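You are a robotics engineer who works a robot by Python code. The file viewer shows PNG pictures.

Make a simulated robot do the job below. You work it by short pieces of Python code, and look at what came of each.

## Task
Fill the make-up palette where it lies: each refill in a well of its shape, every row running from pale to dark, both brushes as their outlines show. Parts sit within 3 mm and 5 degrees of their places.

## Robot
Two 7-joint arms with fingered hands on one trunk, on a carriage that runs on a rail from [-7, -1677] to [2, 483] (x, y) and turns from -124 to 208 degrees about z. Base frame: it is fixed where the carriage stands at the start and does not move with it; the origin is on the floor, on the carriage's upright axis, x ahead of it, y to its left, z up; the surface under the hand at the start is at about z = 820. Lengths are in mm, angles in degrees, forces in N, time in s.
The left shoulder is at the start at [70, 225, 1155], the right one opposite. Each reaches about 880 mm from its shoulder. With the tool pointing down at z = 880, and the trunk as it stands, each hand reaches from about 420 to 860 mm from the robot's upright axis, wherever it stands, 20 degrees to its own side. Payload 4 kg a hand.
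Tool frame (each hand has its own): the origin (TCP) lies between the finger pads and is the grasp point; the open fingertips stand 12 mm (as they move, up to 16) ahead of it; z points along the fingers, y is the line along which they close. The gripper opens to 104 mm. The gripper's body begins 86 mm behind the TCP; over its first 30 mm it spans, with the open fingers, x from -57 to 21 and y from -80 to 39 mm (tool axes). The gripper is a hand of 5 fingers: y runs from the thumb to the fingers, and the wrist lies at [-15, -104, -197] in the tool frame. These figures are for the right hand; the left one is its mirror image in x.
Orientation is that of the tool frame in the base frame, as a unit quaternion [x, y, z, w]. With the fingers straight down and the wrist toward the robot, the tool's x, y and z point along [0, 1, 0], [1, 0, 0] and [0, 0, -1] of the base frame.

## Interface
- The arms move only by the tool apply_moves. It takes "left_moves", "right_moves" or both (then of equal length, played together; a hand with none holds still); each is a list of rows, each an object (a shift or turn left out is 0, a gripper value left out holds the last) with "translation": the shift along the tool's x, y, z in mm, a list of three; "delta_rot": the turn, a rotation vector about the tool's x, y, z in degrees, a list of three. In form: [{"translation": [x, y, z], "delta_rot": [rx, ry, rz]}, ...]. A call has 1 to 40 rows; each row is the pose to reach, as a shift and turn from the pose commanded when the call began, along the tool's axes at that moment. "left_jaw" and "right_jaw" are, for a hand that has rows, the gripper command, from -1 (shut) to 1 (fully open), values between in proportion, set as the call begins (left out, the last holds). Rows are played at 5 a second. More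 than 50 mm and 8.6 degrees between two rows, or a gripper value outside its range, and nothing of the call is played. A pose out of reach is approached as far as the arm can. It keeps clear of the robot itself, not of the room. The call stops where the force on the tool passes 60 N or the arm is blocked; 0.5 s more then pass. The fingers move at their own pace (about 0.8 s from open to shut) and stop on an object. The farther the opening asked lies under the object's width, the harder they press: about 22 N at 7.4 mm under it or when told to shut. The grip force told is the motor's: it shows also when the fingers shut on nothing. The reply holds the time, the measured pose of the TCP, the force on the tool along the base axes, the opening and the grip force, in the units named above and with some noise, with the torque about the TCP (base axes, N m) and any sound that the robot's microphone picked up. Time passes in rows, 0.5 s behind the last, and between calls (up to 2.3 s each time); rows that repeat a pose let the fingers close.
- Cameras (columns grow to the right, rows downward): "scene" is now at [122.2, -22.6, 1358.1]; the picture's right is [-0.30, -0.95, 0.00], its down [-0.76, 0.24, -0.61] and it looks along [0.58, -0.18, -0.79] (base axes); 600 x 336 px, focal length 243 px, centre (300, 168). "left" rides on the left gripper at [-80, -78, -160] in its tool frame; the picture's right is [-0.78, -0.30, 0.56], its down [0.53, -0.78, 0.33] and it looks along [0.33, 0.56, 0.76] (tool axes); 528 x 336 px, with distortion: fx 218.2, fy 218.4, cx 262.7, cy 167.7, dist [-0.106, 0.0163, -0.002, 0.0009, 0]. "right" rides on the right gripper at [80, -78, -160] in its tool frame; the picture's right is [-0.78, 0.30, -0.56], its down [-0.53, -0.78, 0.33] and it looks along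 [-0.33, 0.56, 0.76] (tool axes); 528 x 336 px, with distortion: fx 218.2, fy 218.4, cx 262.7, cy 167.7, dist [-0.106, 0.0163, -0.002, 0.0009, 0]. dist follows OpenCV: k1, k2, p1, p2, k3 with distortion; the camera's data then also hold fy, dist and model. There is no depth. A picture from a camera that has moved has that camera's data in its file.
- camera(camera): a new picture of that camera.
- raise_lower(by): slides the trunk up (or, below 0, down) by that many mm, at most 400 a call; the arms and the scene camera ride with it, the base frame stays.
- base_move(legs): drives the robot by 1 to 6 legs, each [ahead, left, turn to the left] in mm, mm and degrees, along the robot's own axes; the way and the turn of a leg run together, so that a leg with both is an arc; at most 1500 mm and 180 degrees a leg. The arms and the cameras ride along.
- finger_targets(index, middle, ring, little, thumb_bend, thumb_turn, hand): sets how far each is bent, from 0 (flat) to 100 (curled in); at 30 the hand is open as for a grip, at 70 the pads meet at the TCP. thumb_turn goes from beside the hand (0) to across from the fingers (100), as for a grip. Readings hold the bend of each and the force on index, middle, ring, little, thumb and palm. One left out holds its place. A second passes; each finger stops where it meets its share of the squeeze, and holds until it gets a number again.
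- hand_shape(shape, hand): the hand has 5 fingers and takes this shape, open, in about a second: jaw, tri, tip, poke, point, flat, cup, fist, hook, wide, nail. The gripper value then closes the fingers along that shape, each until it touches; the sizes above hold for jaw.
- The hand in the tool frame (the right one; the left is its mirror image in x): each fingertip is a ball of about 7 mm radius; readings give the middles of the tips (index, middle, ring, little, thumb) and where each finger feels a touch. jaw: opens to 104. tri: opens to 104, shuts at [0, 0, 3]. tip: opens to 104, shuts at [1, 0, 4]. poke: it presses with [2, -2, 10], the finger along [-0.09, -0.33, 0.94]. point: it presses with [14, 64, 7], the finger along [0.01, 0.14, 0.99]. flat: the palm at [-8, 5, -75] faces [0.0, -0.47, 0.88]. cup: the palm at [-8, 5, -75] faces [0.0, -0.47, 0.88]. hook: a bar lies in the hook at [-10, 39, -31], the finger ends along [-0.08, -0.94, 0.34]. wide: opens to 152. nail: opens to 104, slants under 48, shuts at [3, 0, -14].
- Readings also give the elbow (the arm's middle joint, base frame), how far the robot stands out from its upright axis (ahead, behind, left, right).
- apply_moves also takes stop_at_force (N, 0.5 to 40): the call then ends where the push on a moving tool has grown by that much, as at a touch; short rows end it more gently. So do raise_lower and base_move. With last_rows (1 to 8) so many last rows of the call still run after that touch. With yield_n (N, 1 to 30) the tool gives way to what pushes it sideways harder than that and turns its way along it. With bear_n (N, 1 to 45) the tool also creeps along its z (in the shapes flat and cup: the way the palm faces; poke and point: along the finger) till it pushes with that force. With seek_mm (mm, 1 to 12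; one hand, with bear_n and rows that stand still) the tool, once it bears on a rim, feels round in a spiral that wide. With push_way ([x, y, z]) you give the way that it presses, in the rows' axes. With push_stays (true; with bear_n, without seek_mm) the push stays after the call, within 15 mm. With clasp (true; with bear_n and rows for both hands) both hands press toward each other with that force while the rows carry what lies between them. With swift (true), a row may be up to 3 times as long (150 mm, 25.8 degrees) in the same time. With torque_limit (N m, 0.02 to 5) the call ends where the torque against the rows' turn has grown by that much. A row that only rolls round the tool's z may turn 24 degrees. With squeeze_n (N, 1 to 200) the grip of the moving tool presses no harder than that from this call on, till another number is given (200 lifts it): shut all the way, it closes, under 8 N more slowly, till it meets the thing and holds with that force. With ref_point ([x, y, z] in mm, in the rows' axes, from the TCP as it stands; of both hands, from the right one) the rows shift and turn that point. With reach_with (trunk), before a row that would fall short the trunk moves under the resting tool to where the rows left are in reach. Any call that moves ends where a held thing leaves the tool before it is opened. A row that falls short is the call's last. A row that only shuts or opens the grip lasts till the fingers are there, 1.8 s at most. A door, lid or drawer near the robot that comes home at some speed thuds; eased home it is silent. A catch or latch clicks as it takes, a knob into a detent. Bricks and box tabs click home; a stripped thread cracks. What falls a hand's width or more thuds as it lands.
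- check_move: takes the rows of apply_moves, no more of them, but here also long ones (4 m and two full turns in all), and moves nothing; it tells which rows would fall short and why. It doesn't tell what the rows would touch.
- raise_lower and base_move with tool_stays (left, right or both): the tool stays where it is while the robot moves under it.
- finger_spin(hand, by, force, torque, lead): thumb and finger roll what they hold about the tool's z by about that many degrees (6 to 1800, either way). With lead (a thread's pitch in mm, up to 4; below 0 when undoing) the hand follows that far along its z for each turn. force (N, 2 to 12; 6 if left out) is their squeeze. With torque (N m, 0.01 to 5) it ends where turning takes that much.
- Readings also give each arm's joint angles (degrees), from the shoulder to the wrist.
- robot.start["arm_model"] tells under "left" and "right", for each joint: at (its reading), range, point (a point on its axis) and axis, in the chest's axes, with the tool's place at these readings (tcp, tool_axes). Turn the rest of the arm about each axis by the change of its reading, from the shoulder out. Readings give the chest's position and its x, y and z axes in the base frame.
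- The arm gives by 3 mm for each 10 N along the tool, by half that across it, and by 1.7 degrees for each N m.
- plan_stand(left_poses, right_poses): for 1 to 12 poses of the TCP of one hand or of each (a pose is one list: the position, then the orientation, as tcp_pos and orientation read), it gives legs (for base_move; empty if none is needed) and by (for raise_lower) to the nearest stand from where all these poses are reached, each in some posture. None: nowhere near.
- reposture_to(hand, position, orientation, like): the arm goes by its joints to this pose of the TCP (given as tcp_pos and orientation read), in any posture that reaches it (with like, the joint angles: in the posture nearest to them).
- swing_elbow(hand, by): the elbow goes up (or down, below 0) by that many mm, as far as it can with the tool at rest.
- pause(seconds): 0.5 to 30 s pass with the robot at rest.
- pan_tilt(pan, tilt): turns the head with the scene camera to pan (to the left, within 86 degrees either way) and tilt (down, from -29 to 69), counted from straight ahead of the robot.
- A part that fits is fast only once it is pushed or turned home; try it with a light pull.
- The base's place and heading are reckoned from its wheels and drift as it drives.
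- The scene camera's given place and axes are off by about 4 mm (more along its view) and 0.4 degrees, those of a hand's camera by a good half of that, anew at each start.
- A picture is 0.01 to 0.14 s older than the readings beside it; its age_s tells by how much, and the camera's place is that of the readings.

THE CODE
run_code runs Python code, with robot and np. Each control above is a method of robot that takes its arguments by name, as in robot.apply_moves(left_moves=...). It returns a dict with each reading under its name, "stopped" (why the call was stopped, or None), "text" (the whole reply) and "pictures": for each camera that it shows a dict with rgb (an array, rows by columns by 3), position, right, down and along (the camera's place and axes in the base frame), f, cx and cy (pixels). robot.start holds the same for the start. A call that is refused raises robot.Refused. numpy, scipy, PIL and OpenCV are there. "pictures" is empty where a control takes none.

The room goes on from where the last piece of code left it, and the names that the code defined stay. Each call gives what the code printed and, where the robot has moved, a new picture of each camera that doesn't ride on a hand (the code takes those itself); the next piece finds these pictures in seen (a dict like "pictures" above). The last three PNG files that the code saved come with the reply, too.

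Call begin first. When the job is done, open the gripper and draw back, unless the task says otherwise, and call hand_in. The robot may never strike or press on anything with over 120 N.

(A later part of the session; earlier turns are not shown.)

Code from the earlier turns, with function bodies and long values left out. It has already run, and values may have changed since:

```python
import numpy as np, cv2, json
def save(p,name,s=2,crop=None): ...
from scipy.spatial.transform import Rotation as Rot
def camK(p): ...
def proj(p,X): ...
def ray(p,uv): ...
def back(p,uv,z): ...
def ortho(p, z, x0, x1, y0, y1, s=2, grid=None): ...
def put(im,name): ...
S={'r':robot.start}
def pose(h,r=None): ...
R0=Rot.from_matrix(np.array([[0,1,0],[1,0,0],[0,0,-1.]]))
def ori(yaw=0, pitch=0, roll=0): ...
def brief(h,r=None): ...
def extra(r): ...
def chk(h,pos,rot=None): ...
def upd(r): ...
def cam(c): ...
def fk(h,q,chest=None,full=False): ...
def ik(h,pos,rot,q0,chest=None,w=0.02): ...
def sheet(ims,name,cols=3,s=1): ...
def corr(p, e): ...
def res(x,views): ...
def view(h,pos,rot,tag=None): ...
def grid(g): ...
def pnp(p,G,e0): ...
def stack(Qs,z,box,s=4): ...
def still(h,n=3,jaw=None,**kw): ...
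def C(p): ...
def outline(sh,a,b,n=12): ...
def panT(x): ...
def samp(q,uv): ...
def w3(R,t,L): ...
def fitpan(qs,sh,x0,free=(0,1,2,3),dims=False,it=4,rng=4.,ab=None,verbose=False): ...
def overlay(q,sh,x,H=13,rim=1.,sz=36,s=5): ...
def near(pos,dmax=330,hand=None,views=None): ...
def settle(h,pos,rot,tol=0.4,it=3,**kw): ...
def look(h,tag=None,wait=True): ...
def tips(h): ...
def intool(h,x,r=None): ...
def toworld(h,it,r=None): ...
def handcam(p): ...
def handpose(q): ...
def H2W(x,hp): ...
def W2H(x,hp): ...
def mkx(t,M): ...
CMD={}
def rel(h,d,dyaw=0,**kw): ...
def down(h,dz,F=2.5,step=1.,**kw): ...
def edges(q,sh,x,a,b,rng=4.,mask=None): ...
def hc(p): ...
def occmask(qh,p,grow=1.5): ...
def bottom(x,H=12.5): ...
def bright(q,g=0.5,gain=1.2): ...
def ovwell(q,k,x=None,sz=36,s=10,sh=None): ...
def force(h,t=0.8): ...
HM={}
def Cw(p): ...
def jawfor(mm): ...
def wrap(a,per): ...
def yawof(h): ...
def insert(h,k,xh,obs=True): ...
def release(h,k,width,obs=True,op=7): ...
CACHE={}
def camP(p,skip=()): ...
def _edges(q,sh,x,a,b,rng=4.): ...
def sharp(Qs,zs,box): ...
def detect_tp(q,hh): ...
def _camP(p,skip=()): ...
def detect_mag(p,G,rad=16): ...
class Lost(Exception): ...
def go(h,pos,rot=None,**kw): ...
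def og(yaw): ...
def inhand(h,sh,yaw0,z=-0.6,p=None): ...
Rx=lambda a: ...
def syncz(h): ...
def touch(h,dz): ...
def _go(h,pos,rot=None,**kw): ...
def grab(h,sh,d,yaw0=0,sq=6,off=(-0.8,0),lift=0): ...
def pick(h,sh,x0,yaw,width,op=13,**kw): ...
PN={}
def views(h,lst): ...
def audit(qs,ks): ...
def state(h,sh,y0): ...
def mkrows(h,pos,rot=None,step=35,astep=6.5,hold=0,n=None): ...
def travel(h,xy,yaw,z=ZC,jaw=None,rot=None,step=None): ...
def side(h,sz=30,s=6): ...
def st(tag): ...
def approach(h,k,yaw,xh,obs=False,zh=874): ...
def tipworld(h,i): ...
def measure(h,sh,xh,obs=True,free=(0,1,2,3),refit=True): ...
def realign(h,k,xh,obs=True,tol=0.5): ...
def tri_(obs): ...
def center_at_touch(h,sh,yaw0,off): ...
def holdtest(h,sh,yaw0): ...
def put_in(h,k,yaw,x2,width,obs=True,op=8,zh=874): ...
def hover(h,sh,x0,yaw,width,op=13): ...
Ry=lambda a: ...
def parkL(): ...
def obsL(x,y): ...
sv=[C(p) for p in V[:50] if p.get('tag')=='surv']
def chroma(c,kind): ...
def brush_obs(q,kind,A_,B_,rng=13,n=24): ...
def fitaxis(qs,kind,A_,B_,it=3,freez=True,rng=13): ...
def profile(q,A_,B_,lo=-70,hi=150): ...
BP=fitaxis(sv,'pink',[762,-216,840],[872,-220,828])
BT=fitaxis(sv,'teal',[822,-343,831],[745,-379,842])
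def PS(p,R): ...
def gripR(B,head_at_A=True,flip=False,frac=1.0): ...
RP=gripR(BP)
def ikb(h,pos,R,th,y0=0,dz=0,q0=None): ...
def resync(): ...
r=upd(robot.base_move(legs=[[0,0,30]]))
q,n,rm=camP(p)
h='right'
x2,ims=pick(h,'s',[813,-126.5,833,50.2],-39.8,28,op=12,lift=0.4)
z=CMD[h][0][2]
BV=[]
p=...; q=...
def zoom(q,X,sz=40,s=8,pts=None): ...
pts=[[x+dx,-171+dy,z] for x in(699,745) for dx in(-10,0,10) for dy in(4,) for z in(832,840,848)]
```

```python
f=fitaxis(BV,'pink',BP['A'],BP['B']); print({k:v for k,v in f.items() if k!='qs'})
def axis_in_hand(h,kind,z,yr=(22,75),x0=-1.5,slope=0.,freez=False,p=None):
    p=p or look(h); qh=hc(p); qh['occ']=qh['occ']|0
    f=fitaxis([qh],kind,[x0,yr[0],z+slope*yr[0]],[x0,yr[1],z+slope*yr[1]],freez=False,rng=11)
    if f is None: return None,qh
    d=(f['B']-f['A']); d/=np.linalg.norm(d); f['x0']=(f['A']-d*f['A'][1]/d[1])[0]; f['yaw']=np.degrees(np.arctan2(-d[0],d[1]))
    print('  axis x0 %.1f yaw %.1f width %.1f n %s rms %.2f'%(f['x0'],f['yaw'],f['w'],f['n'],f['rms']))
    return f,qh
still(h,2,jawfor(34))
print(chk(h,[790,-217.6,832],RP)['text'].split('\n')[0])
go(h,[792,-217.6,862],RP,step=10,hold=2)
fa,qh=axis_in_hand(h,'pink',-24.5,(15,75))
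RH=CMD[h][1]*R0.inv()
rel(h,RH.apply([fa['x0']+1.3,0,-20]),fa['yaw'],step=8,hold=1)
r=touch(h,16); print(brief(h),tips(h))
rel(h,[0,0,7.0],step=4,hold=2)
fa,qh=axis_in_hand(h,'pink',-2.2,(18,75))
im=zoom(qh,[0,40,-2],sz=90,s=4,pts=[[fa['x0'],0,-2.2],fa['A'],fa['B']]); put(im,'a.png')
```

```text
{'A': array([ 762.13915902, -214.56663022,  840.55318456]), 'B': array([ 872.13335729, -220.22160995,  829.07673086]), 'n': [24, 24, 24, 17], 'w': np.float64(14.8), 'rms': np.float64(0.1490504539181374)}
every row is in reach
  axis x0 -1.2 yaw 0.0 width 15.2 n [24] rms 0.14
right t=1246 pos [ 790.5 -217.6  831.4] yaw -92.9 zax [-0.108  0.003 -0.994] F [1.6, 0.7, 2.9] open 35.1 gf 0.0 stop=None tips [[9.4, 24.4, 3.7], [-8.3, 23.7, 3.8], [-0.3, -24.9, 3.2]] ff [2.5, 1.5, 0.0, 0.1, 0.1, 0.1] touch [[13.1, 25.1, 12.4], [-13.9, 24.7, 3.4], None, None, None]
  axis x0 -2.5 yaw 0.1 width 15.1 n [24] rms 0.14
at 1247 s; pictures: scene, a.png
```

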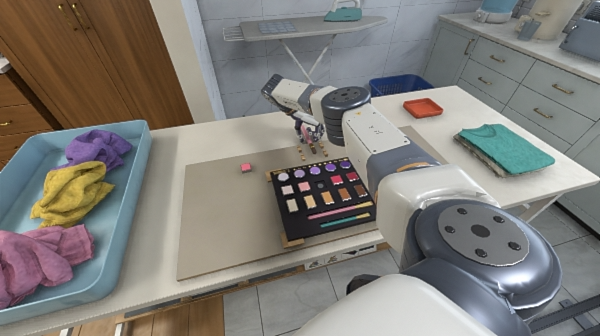

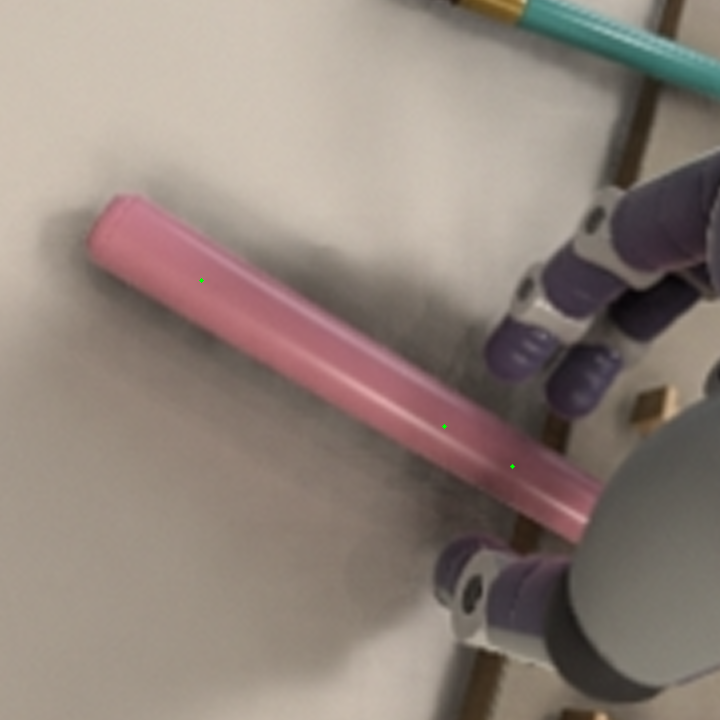

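```python
rel(h,RH.apply([-0.6,2,0]),hold=1)
r=still(h,7,-1,squeeze_n=8); print(brief(h),tips(h))
rel(h,[0,0,5],step=2.5,hold=1); print(brief(h),tips(h))
fa,qh=axis_in_hand(h,'pink',-2.2,(18,75))
rel(h,[0,0,4],n=1); rel(h,[0,0,-3],n=1); upd(robot.pause(seconds=2))
fa,qh=axis_in_hand(h,'pink',-2.2,(18,75)); print(brief(h),tips(h))
sheet([zoom(qh,[0,40,-2],sz=90,s=4,pts=[[fa['x0'],0,-2.2],fa['A'],fa['B']])],'a.png',1)
put(profile(qh,fa['A']-(fa['B']-fa['A'])/np.linalg.norm(fa['B']-fa['A'])*fa['A'][1],fa['B'],-30,120),'b.png')
```

```text
right t=1250 pos [ 791.9 -216.6  840. ] yaw -92.9 zax [-0.106  0.003 -0.994] F [0.7, 0.3, 0.1] open 7.9 gf 8.0 stop=None tips [[8.4, 10.4, 3.4], [-7.7, 12.1, 4.3], [-0.4, -13.8, 2.2]] ff [4.7, 3.3, 0.0, 0.0, 7.6, 0.0] touch [[9.3, 5.3, 2.3], [-8.5, 6.9, 1.7], None, None, [-0.8, -9.5, 1.3]]
right t=1252 pos [ 791.6 -217.2  843.3] yaw -92.9 zax [-0.106  0.003 -0.994] F [0.1, -0.4, -0.2] open 7.4 gf 8.1 stop=None tips [[9.7, 10.1, 6.0], [-7.7, 12.1, 4.3], [-0.4, -13.8, 2.2]] ff [4.5, 3.3, 0.0, 0.0, 7.7, 0.0] touch [[8.5, 4.5, 4.1], [-9.0, 6.8, 2.0], None, None, [0.8, -9.3, 2.4]]
  axis x0 -2.5 yaw 3.1 width 15.1 n [24] rms 0.01
  axis x0 -2.6 yaw 3.6 width 15.1 n [24] rms 0.04
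right t=1256 pos [ 792.6 -216.7  843.9] yaw -92.8 zax [-0.106  0.005 -0.994] F [-0.1, -0.5, 0.0] open 9.4 gf 8.2 stop=None tips [[9.5, 9.3, 4.1], [-8.4, 11.2, 4.9], [0.8, -13.9, 3.0]] ff [4.5, 3.1, 0.1, 0.1, 7.4, 0.0] touch [[8.8, 4.8, 3.2], [-8.9, 6.7, 2.3], None, None, [1.3, -8.4, 1.9]]
at 1256 s; pictures: scene, a.png, b.png
```

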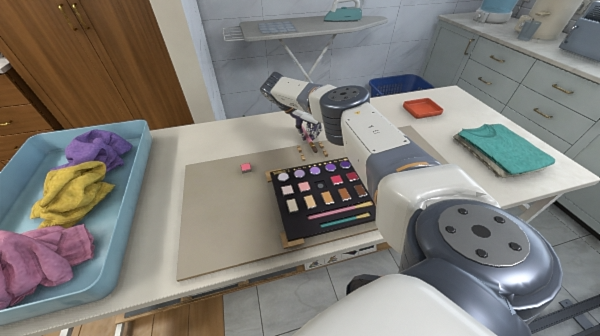

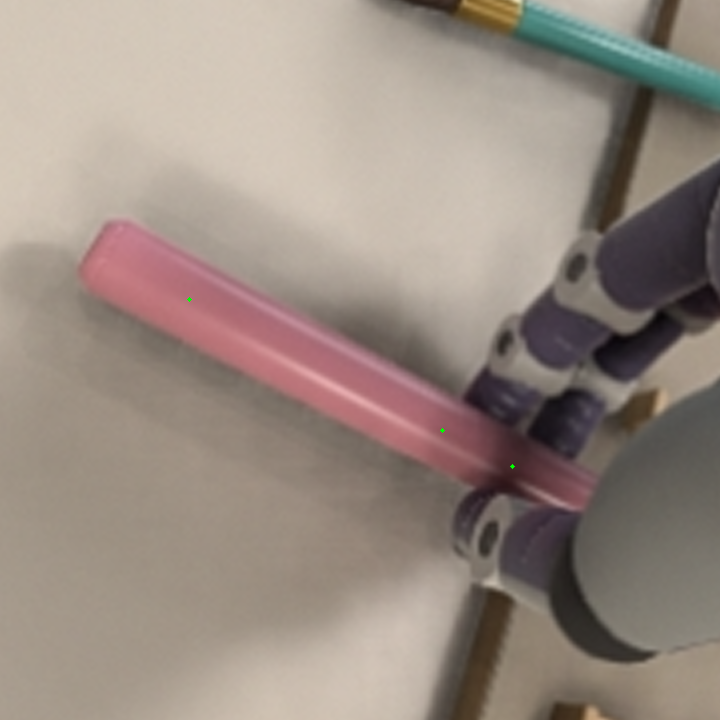

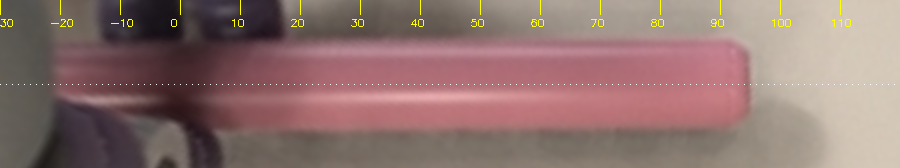

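```python
rel(h,[0,0,12],step=5)
go(h,[785,-216,864],ori(-85),step=8,astep=3)
go(h,[750,-213,864],ori(-3.5),step=8,astep=3.5)
go(h,[700.5,-211.5,862],ori(-3.5),step=9,hold=2); print(brief(h),tips(h))
p=look(h); q,n,rm=camP(p); hp=handpose(q); print(n,rm,hp[0])
fa,qh=axis_in_hand(h,'pink',-2.2,(18,75),p=p)
Aw=hp[0]+hp[1].apply(fa['A']); Bw=hp[0]+hp[1].apply(fa['B']); print(Aw,Bw)
sheet([ortho(q,840,660,780,-280,-100,4,10),ortho(q,860,660,780,-280,-100,4,10)],'a.png',2)
sheet([ortho(BV[1],844,660,780,-280,-140,5,10),ortho(sv[3],844,660,780,-280,-140,5,10)],'b.png',2)
```

```text
right t=1267 pos [ 700.5 -211.7  863.2] yaw -3.6 zax [-0.    -0.003 -1.   ] F [0.5, 0.2, -0.6] open 9.4 gf 8.4 stop=None tips [[9.5, 9.3, 4.1], [-8.4, 11.2, 4.9], [0.8, -13.9, 3.0]] ff [4.5, 3.1, 0.0, 0.0, 7.3, 0.0] touch [[9.1, 4.3, 3.0], [-8.4, 5.6, 1.8], None, None, [0.4, -8.6, 1.5]]
0 9.0 [ 700.50501483 -211.70965231  863.67407331]
  axis x0 -2.8 yaw 3.1 width 15.0 n [24] rms 0.01
[ 697.82810084 -193.51452642  861.40458663] [ 698.28398609 -136.43220192  861.17268312]
at 1268 s; pictures: scene, a.png, b.png
```

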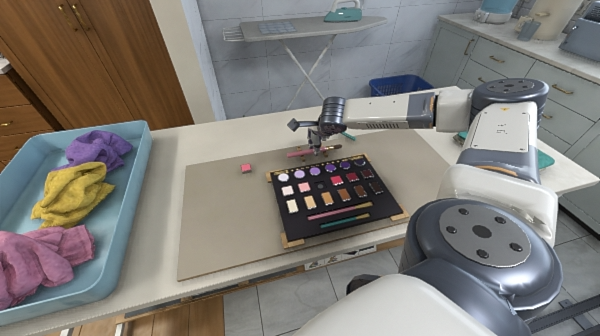

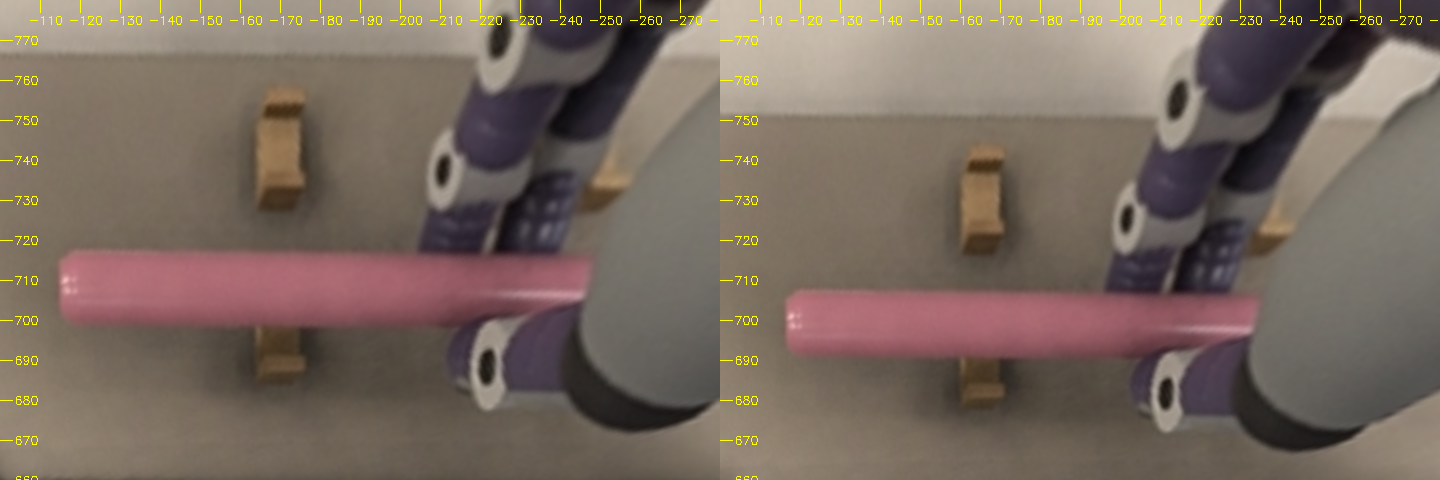

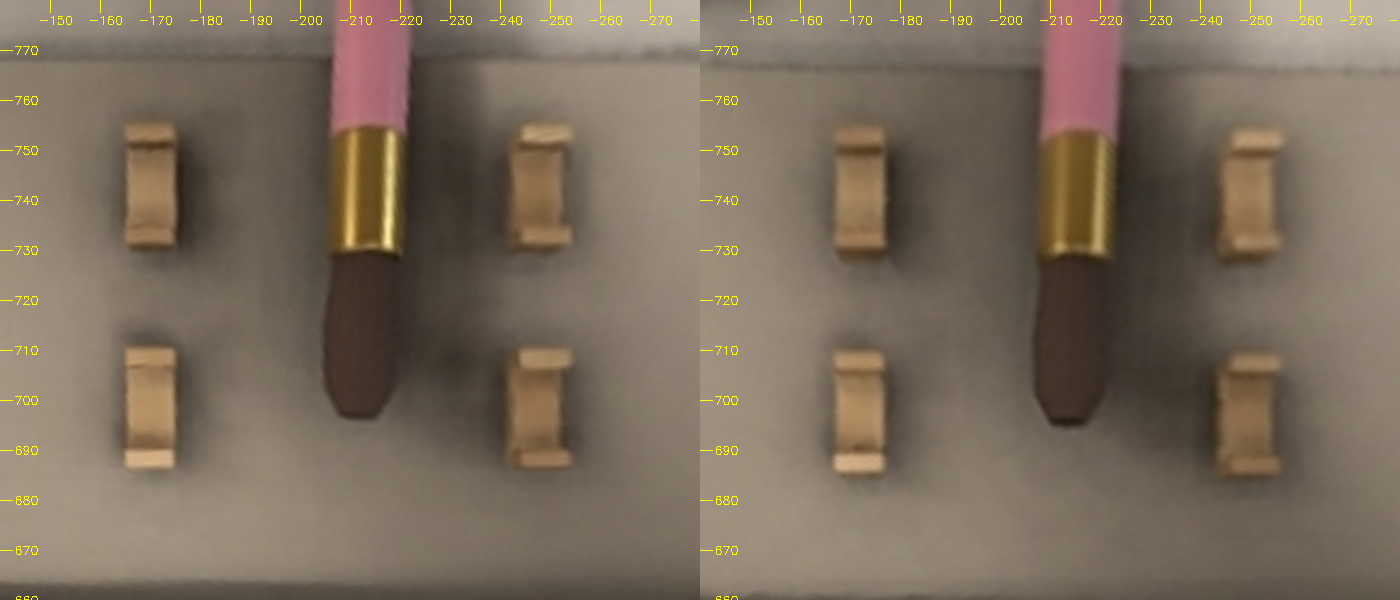

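```python
rel(h,[0.3,1.5,-9],step=5,hold=1)
r=down(h,12,2.0,1,quiet=False); print(tips(h))
still(h,5,jawfor(30)); rel(h,[0,0,20],step=7); rel(h,[0,0,25],hold=1)
RV=[]
for pos,o in [([760,-200,890],(0,0,0)),([760,-385,890],(0,0,0))]:
    go(h,pos,ori(*o),hold=2); p=look(h); q=Cw(p); q['occ']=HM[h]; RV.append(q); print(q['position'])
sheet([ortho(q,845,675,725,-320,-100,6,10) for q in RV],'a.png',1)
```

```text
right t=1272 pos [ 700.2 -210.6  846.6] yaw -3.6 zax [-0.    -0.003 -1.   ] F [0.4, -1.0, 0.7] open 9.0 gf 8.6 stop=stopped in row 11 (right hand): th err 5.7 ["stopped in row 11 (right hand): the force on the tool changed by as much as was asked; the commanded pose now lies on the row's line, as far along as the tool g"]
tips [[9.5, 9.3, 4.1], [-8.4, 11.2, 4.9], [-0.1, -14.2, 2.5]] ff [4.7, 3.3, 0.1, 0.1, 7.7, 0.1] touch [[8.7, 5.2, 2.8], [-8.9, 5.8, 2.2], None, None, [0.8, -9.4, 2.3]]
[ 682.87069859 -121.82051759 1046.16490514]
[ 682.2707344  -307.61598667 1046.26109332]
at 1279 s; pictures: scene, a.png
```

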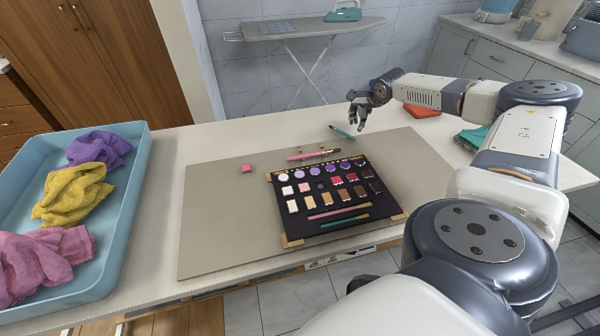

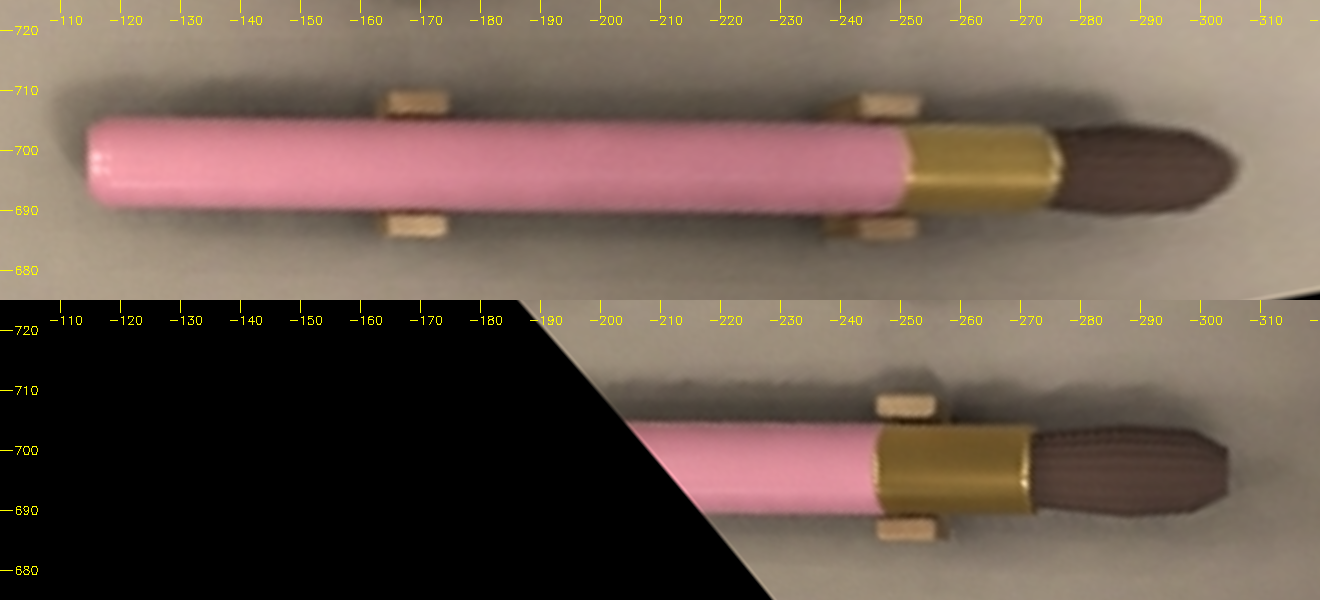

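```python
go(h,[680,-330,1020],ori(20),hold=1)
th=np.radians(S['r']['robot x, y, heading'][2]); dv=np.array([-1.5,-350.])
leg=[dv[0]*np.cos(th)+dv[1]*np.sin(th),-dv[0]*np.sin(th)+dv[1]*np.cos(th),0]
r=upd(robot.base_move(legs=[leg,[0,0,22]])); print(r['robot x, y, heading'],extra(r))
r=upd(robot.raise_lower(by=-70)); print(r['chest position'],extra(r)); resync(); print(brief('right'),brief('left'))
upd(robot.pan_tilt(pan=-45,tilt=45))
RTu=gripR(BT,frac=0)
for pp,R in[([770,-350,900],ori(90)),([799,-354,870],RTu),([799,-354,832],RTu),([745,-211,848],ori(0))]: print(chk(h,pp,R)['text'].split('\n')[0][:250])
```

```text
[-3.4, -347.6, 51.4] []
[-2.4, -347.0, 1102.7] []
right t=1286 pos [ 753.  -399.2  951.9] yaw 42.0 zax [-0.001  0.003 -1.   ] F [0.2, 0.3, 0.3] open 28.6 gf 0.1 stop=None left t=1286 pos [ 162.8  158.  1041.7] yaw 21.5 zax [-0.001  0.003 -1.   ] F [-0.1, -0.4, -0.3] open 40.7 gf 0.1 stop=None
every row is in reach
every row is in reach
every row is in reach
every row is in reach
at 1287 s; pictures: scene
```

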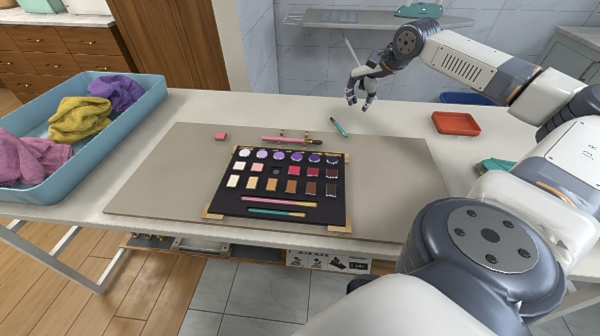

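```python
import inspect
p=look('right'); save(p,'r.png',s=2)
ps=cam('scene'); save(ps,'s.png',s=2)
```

```text
at 1288 s; pictures: scene, r.png, s.png
```

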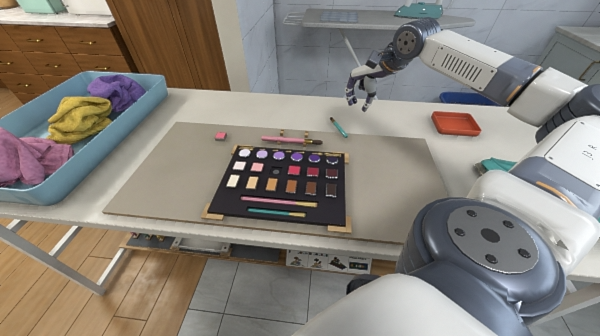

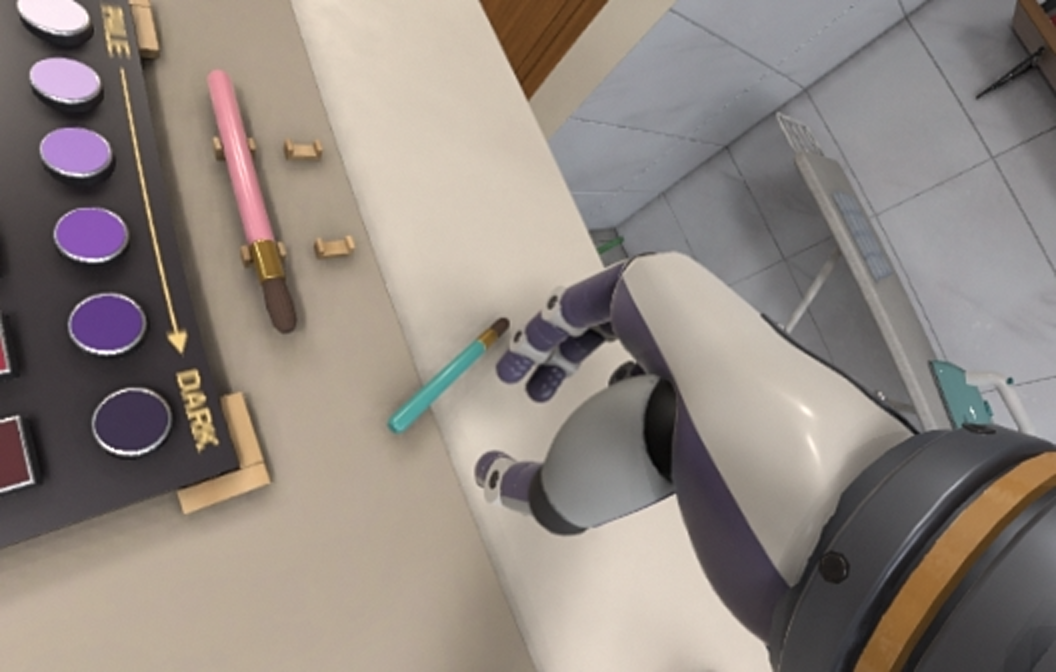

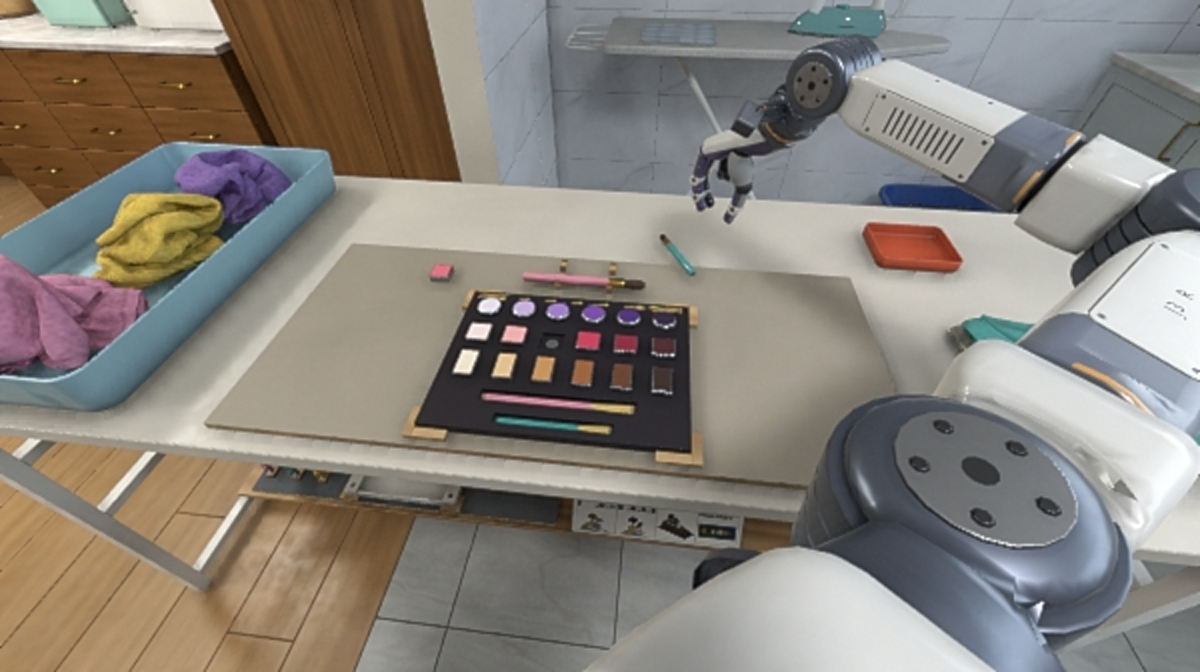

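```python
q0=Cw(p); q0['occ']=HM['right']
try:
    q,n,rm=camP(p); print('pnp',n,rm,(q['position']-q0['position']).round(1))
except Exception as e: print('pnp fail',e)
f=fitaxis([q0],'teal',BT['A'],BT['B'],freez=False)
print(f and (f['A'].round(1),f['B'].round(1),f['n'],f['w'],f['rms']))
RTu=gripR(BT,frac=0)
print(RTu.as_matrix().round(3))
print(chk('right',[799,-354,890],RTu))
im=profile(q0,BT['A'],BT['B'],-70,110); put(im,'pr.png')
```

```text
pnp 5 0.19272850652459 [-0.1  1.8 -0.8]
(array([ 822.7, -344.7,  830.5]), array([ 743.7, -376.3,  842.4]), [24], np.float64(11.650000000000002), np.float64(0.12425708705326162))
[[-0.931 -0.365 -0.   ]
 [-0.365  0.931  0.   ]
 [ 0.     0.    -1.   ]]
{'stopped': None, 'text': 'every row is in reach\nright fingertips at the last pose, as now bent (base frame): [[783.0, -338.0, 885.0], [800.0, -331.0, 885.0], [825.0, -352.0, 944.0], [836.0, -349.0, 951.0], [808.0, -376.0, 886.0]]', 'every row is in reach': '', 'right fingertips at the last pose, as now bent (base frame)': [[783.0, -338.0, 885.0], [800.0, -331.0, 885.0], [825.0, -352.0, 944.0], [836.0, -349.0, 951.0], [808.0, -376.0, 886.0]], 'pictures': {}}
at 1288 s; pictures: scene, pr.png
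```

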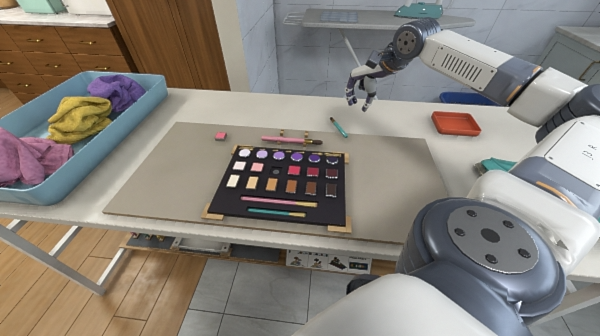

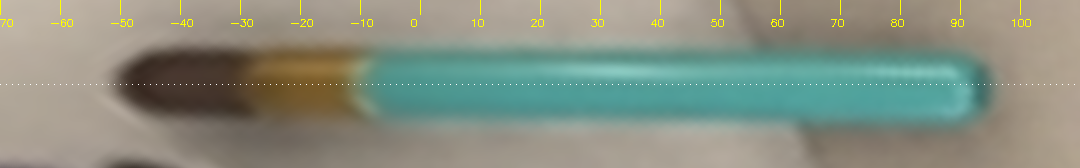

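```python
ax=(BT['B']-BT['A']); ax/=np.linalg.norm(ax)
M=BT['A']+21*ax; print(M.round(1))
go('right',[M[0],M[1],930],RTu,jaw=jawfor(28),step=25,astep=6)
r=go('right',[M[0],M[1],872],RTu,step=12,hold=2); brief('right')
p=look('right'); save(p,'r.png',s=2)
q0=Cw(p); q0['occ']=HM['right']
f=fitaxis([q0],'teal',BT['A'],BT['B'],freez=False)
print(f and (f['A'].round(1),f['B'].round(1),f['n'],f['w'],f['rms']))
print(S['r']['right_joint angles'])
```

```text
[ 803.3 -352.2  833.4]
(array([ 822.6, -344.4,  830.5]), array([ 743.8, -376.5,  842.4]), [16], np.float64(12.05), np.float64(0.050239214719648685))
[78.3, 69.5, -75.5, 36.6, 121.4, -91.3, -93.5]
at 1292 s; pictures: scene, r.png
```

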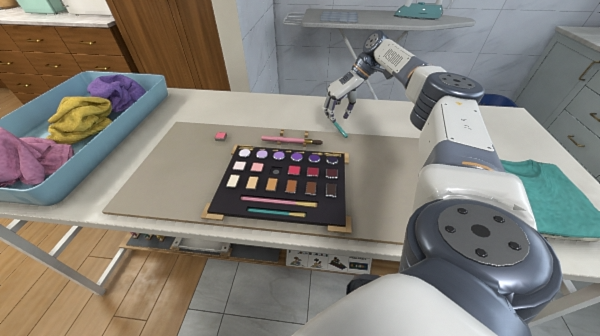

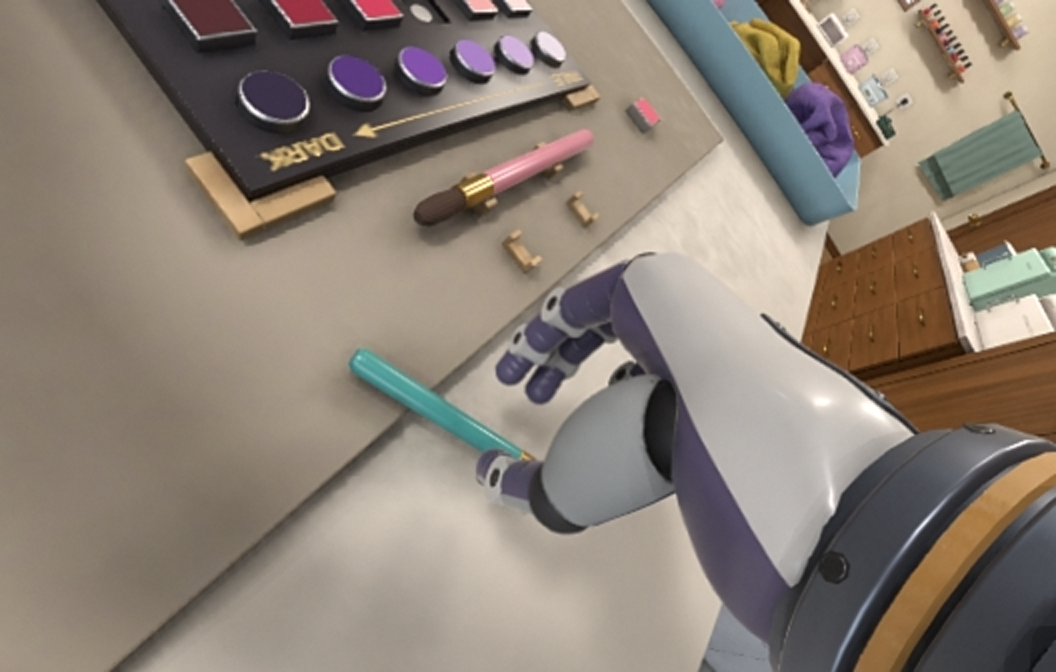

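```python
ty=RTu.apply([0,1,0])
G=M+2.0*ty
go('right',[G[0],G[1],852],RTu,step=6,hold=1)
r=down('right',24,2.5,step=1.5); print(r['stopped'],r['right_tcp_pos'],r['right_ft_force'],r['right_finger forces'],r['right_fingertips'])
p=look('right'); save(p,'r.png',s=2)
```

```text
stopped in row 15 (right hand): the force on the tool changed by as much as was asked; the commanded pose now lies on the row's line, as far along as the tool got [803.6, -349.7, 833.1] [0.8, -0.1, 1.0] [0.1, 0.0, 0.0, 0.0, 0.0, 0.0] [[9.1, 21.5, 4.1], [-8.5, 20.6, 4.3], [-25.6, -7.8, -55.1], [-35.2, -8.2, -62.2], [-0.7, -21.7, 2.9]]
at 1298 s; pictures: scene, r.png
```

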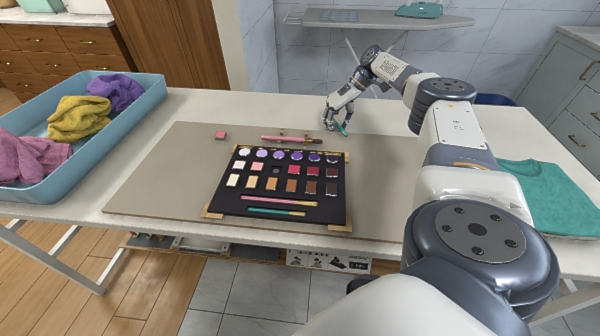

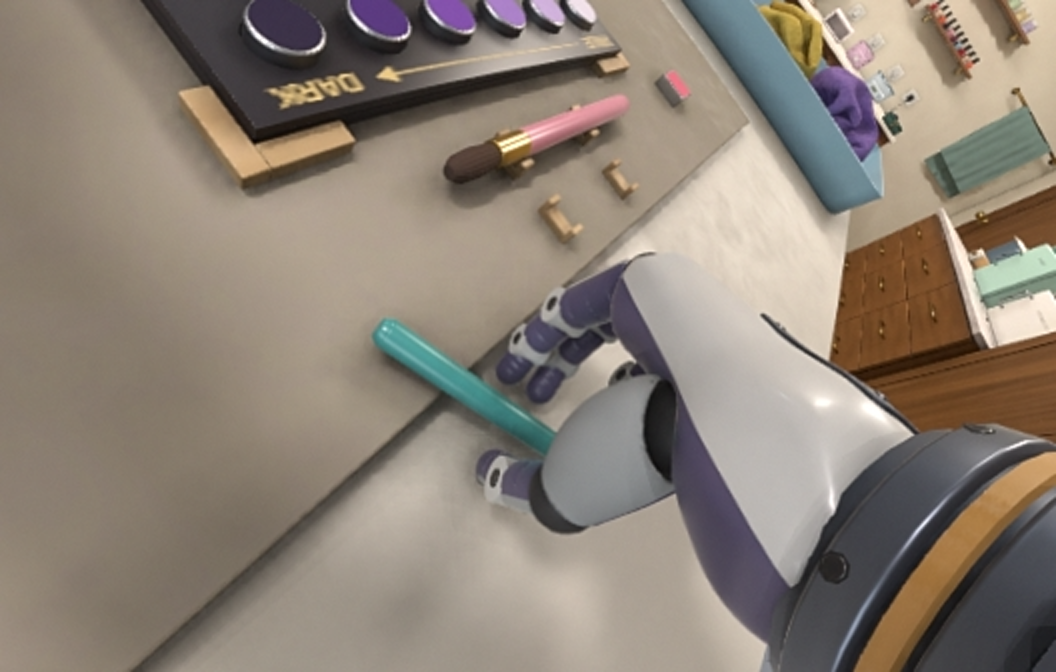

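```python
print(CMD['right'][0])
f,qh=axis_in_hand('right','teal',1.0,yr=(10,60),x0=-2,slope=0.135,p=p)
r=rel('right',[0,0,3.0],n=2,hold=2); print(r['right_tcp_pos'],r['right_ft_force'])
f,qh=axis_in_hand('right','teal',-2.0,yr=(10,60),x0=-2,slope=0.135)
```

```text
[ 802.59672977 -350.35550372  833.1       ]
  axis x0 -3.0 yaw 0.9 width 11.9 n [24] rms 0.01
[803.3, -351.3, 834.8] [-0.2, -0.7, -0.4]
  axis x0 -2.3 yaw 0.8 width 12.0 n [24] rms 0.14
at 1299 s; pictures: scene
```

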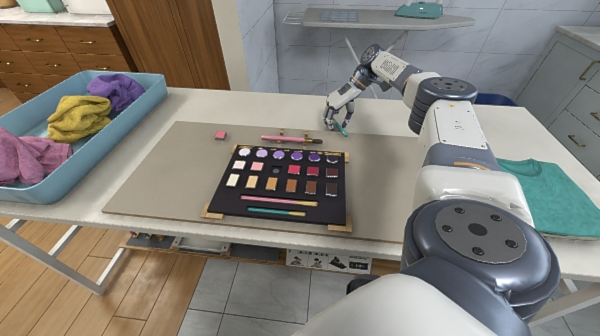

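```python
r=still('right',8,-1,squeeze_n=8); print(r['stopped'],r['right_opening'],r['right_grasp_force'],r['right_finger forces'],r['right_fingertips'],r['right_ft_force'],r['right_tcp_pos'])
p=look('right'); save(p,'r.png',s=2)
f,qh=axis_in_hand('right','teal',-2.0,yr=(18,62),x0=-2,slope=0.135,p=p)
```

```text
None 4.3 8.1 [3.8, 4.2, 0.0, 0.1, 8.1, 0.0] [[9.5, 9.0, 3.3], [-8.8, 10.8, 4.1], [-24.9, -6.9, -64.3], [-37.3, -6.2, -70.5], [0.0, -10.8, 3.4]] [0.8, 0.2, 0.4] [803.3, -351.3, 834.7]
  axis x0 -0.2 yaw -0.3 width 12.1 n [24] rms 0.14
at 1302 s; pictures: scene, r.png
```

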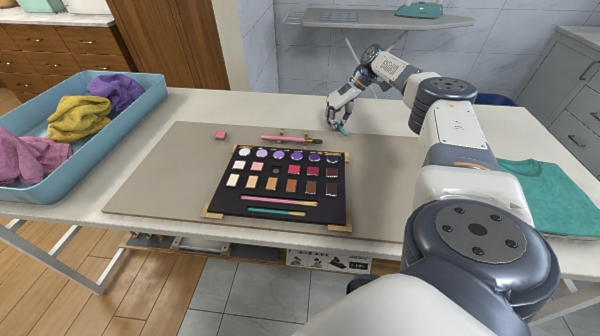

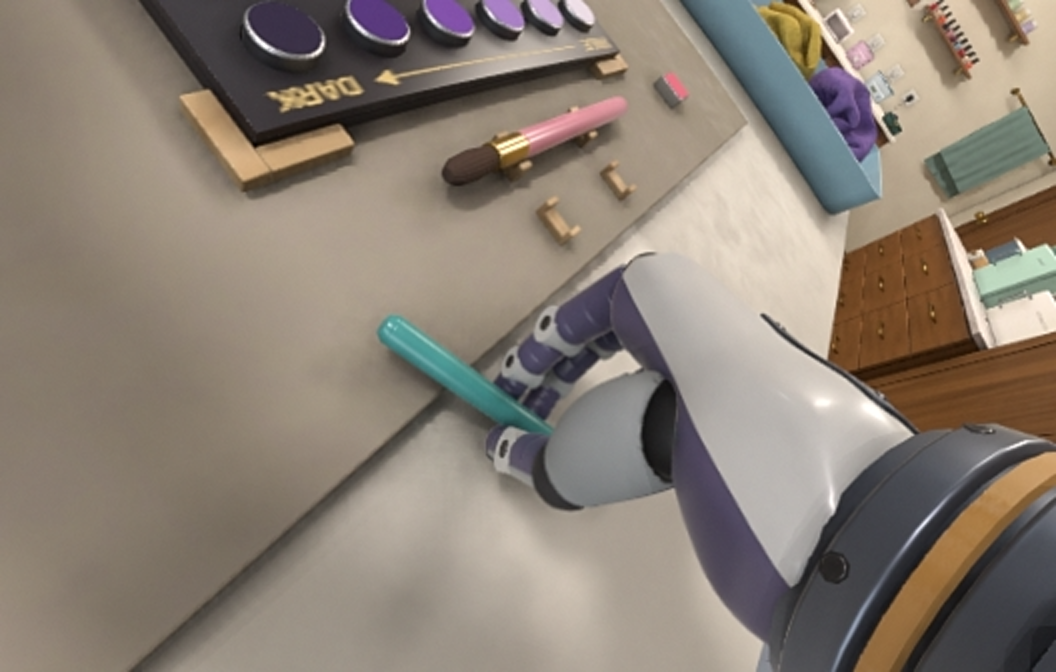

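```python
r=rel('right',[0,0,15],n=5,hold=2); print(r['stopped'],r['right_opening'],r['right_finger forces'],r['right_fingertips'],r['right_ft_force'])
p=look('right'); save(p,'r.png',s=2)
f,qh=axis_in_hand('right','teal',-2.0,yr=(18,62),x0=-0.5,slope=0.135,p=p)
```

```text
None 5.1 [4.3, 3.9, 0.0, 0.0, 8.2, 0.0] [[8.1, 8.4, 4.3], [-9.3, 9.3, 4.0], [-26.0, -5.6, -64.1], [-37.5, -5.5, -70.7], [0.0, -10.8, 3.4]] [-0.4, 0.3, -0.3]
  axis x0 -0.2 yaw -1.3 width 11.9 n [24] rms 0.08
at 1304 s; pictures: scene, r.png
```

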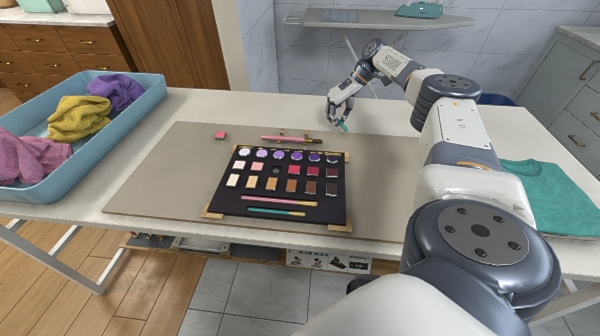

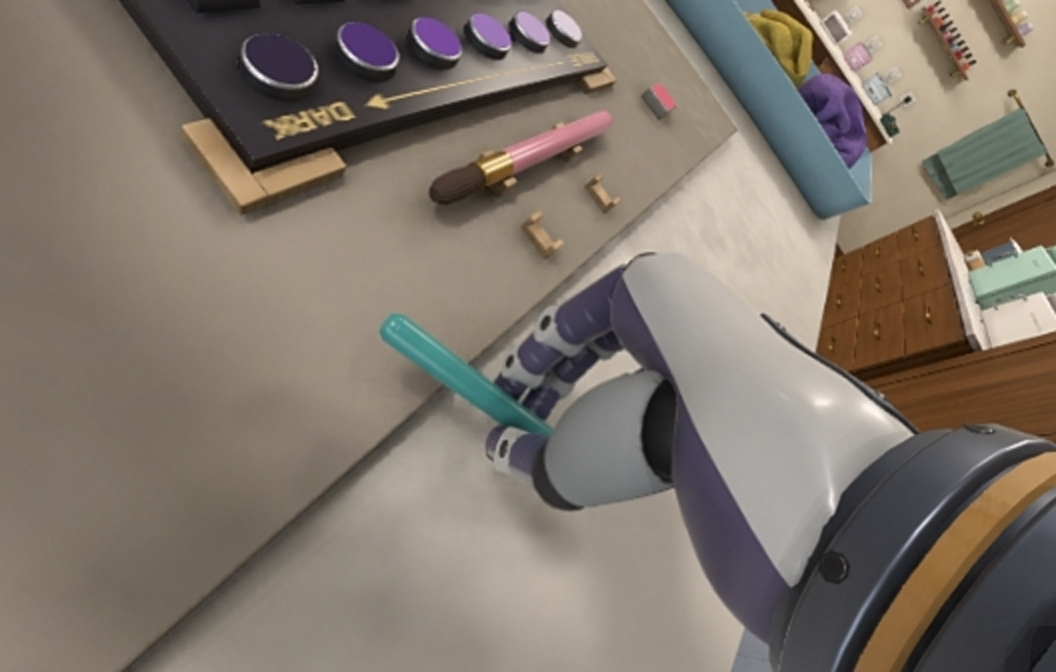

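```python
rel('right',[0,0,35],step=8)
def lev(yaw,a): return ori(yaw)*Rot.from_rotvec([0,np.radians(a),0])
print(lev(0,-7.5).as_matrix().round(3))
print(chk('right',[775,-300,885],ori(60))['text'][:200])
go('right',[775,-300,885],ori(60),step=12,astep=4.5)
print(S['r']['right_opening'],S['r']['right_joint angles'])
print(chk('right',[744,-212,880],lev(0,-7.5))['text'][:200])
go('right',[744,-212,880],lev(0,-7.5),step=12,astep=4.5,hold=2)
print(S['r']['right_opening'],S['r']['right_joint angles'],S['r']['right_tcp_pos'])
p=look('right'); save(p,'r.png',s=2)
q,n,rm=camP(p); print(n,rm,(q['position']-Cw(p)['position']).round(1))
```

```text
[[ 0.     1.     0.   ]
 [ 0.991  0.    -0.131]
 [-0.131  0.    -0.991]]
every row is in reach
right fingertips at the last pose, as now bent (base frame): [[773.0, -289.0, 880.0], [788.0, -297.0, 880.0], [795.0, -318.0, 949.0], [804.0, -324.0, 955.0], [770.0, -310.0, 881.
5.1 [77.2, 87.5, -79.3, 83.2, 99.6, -52.1, -16.5]
every row is in reach
right fingertips at the last pose, as now bent (base frame): [[753.0, -205.0, 874.0], [754.0, -222.0, 876.0], [740.0, -229.0, 947.0], [738.0, -240.0, 954.0], [733.0, -213.0, 876.
0.0 [82.2, 67.3, -83.8, 93.3, 49.2, -87.7, 75.8] [743.5, -212.5, 879.9]
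0 9.0 [0. 0. 0.]
at 1315 s; pictures: scene, r.png
```

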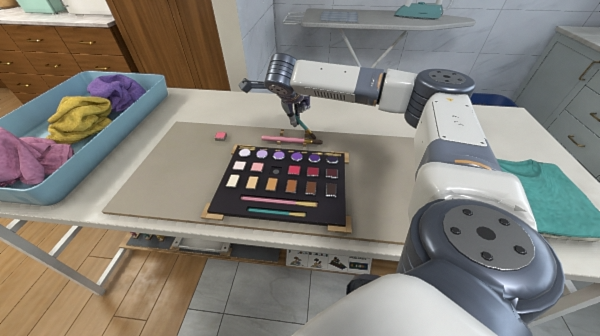

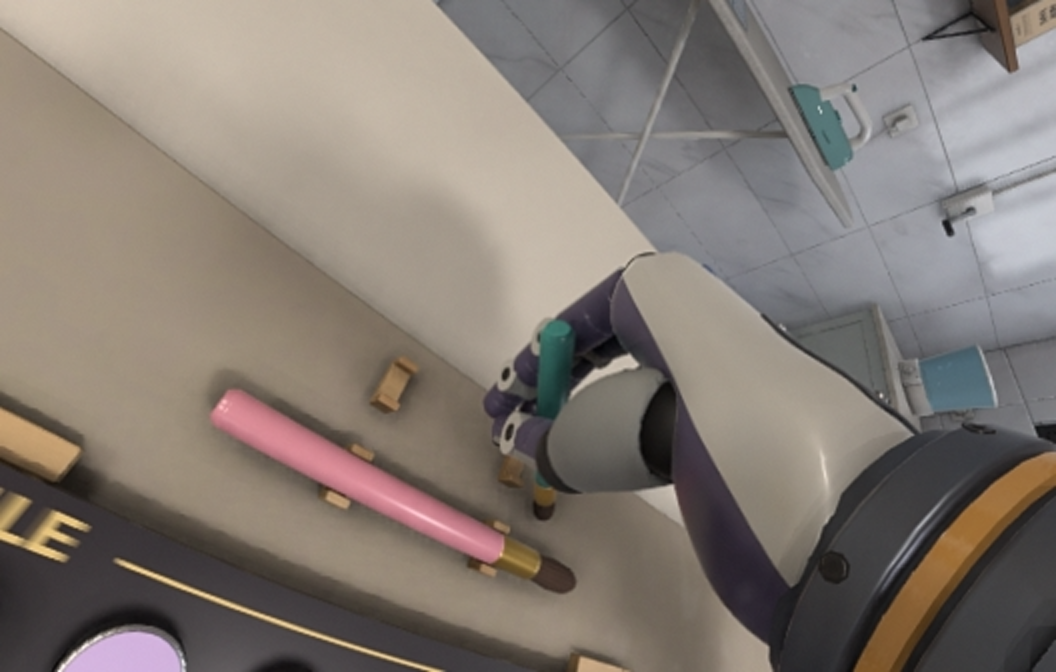

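```python
r=S['r']; print({k:v for k,v in r.items() if k.startswith('right') and k not in('right_elbow',)})
print(r['text'][-400:] if 'text' in r else '')
save(p,'r.png',s=6,crop=(215,140,345,300))
ps=cam('scene'); save(ps,'s.png',s=8,crop=(240,80,350,165))
```

```text
{'right_tcp_pos': [743.6, -212.6, 879.9], 'right_orientation': [0.706, 0.705, -0.047, 0.048], 'right_ft_force': [-0.4, -0.1, -0.9], 'right_mean force': [-0.02, -0.09, -0.07], 'right_torque': [0.01, -0.04, 0.0], 'right_opening': 0.0, 'right_grasp_force': 4.9, 'right_shape': 'tri', 'right_bend': [70.0, 71.0, 99.0, 100.0, 70.0, 100.0], 'right_finger forces': [0.0, 0.1, 0.0, 0.0, 0.0, 0.0], 'right_fingertips': [[8.8, 4.1, 4.3], [-8.1, 3.8, 3.8], [-24.9, -5.7, -61.7], [-36.7, -6.8, -68.3], [0.3, -4.4, 3.1]], 'right_joint angles': [82.2, 67.3, -83.8, 93.3, 49.2, -87.6, 75.8]}
3], [0.3, -4.4, 3.1]]
right_joint angles: [82.2, 67.3, -83.8, 93.3, 49.2, -87.6, 75.8]
right_elbow: [548.2, -511.4, 1081.2]
trunk travel left (down, up): [-593.0, 347.0]
robot x, y, heading: [-3.4, -347.6, 51.4]
stands out: [901.0, 1292.0, 752.0, 1062.0]
chest position: [-0.8, -347.2, 1099.8]
chest axes: [[0.6249, 0.7807, 0.0], [-0.7807, 0.6249, 0.0], [0.0, 0.0, 1.0]]
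head pan, tilt: [-45.0, 45.1]
at 1315 s; pictures: r.png, s.png
```

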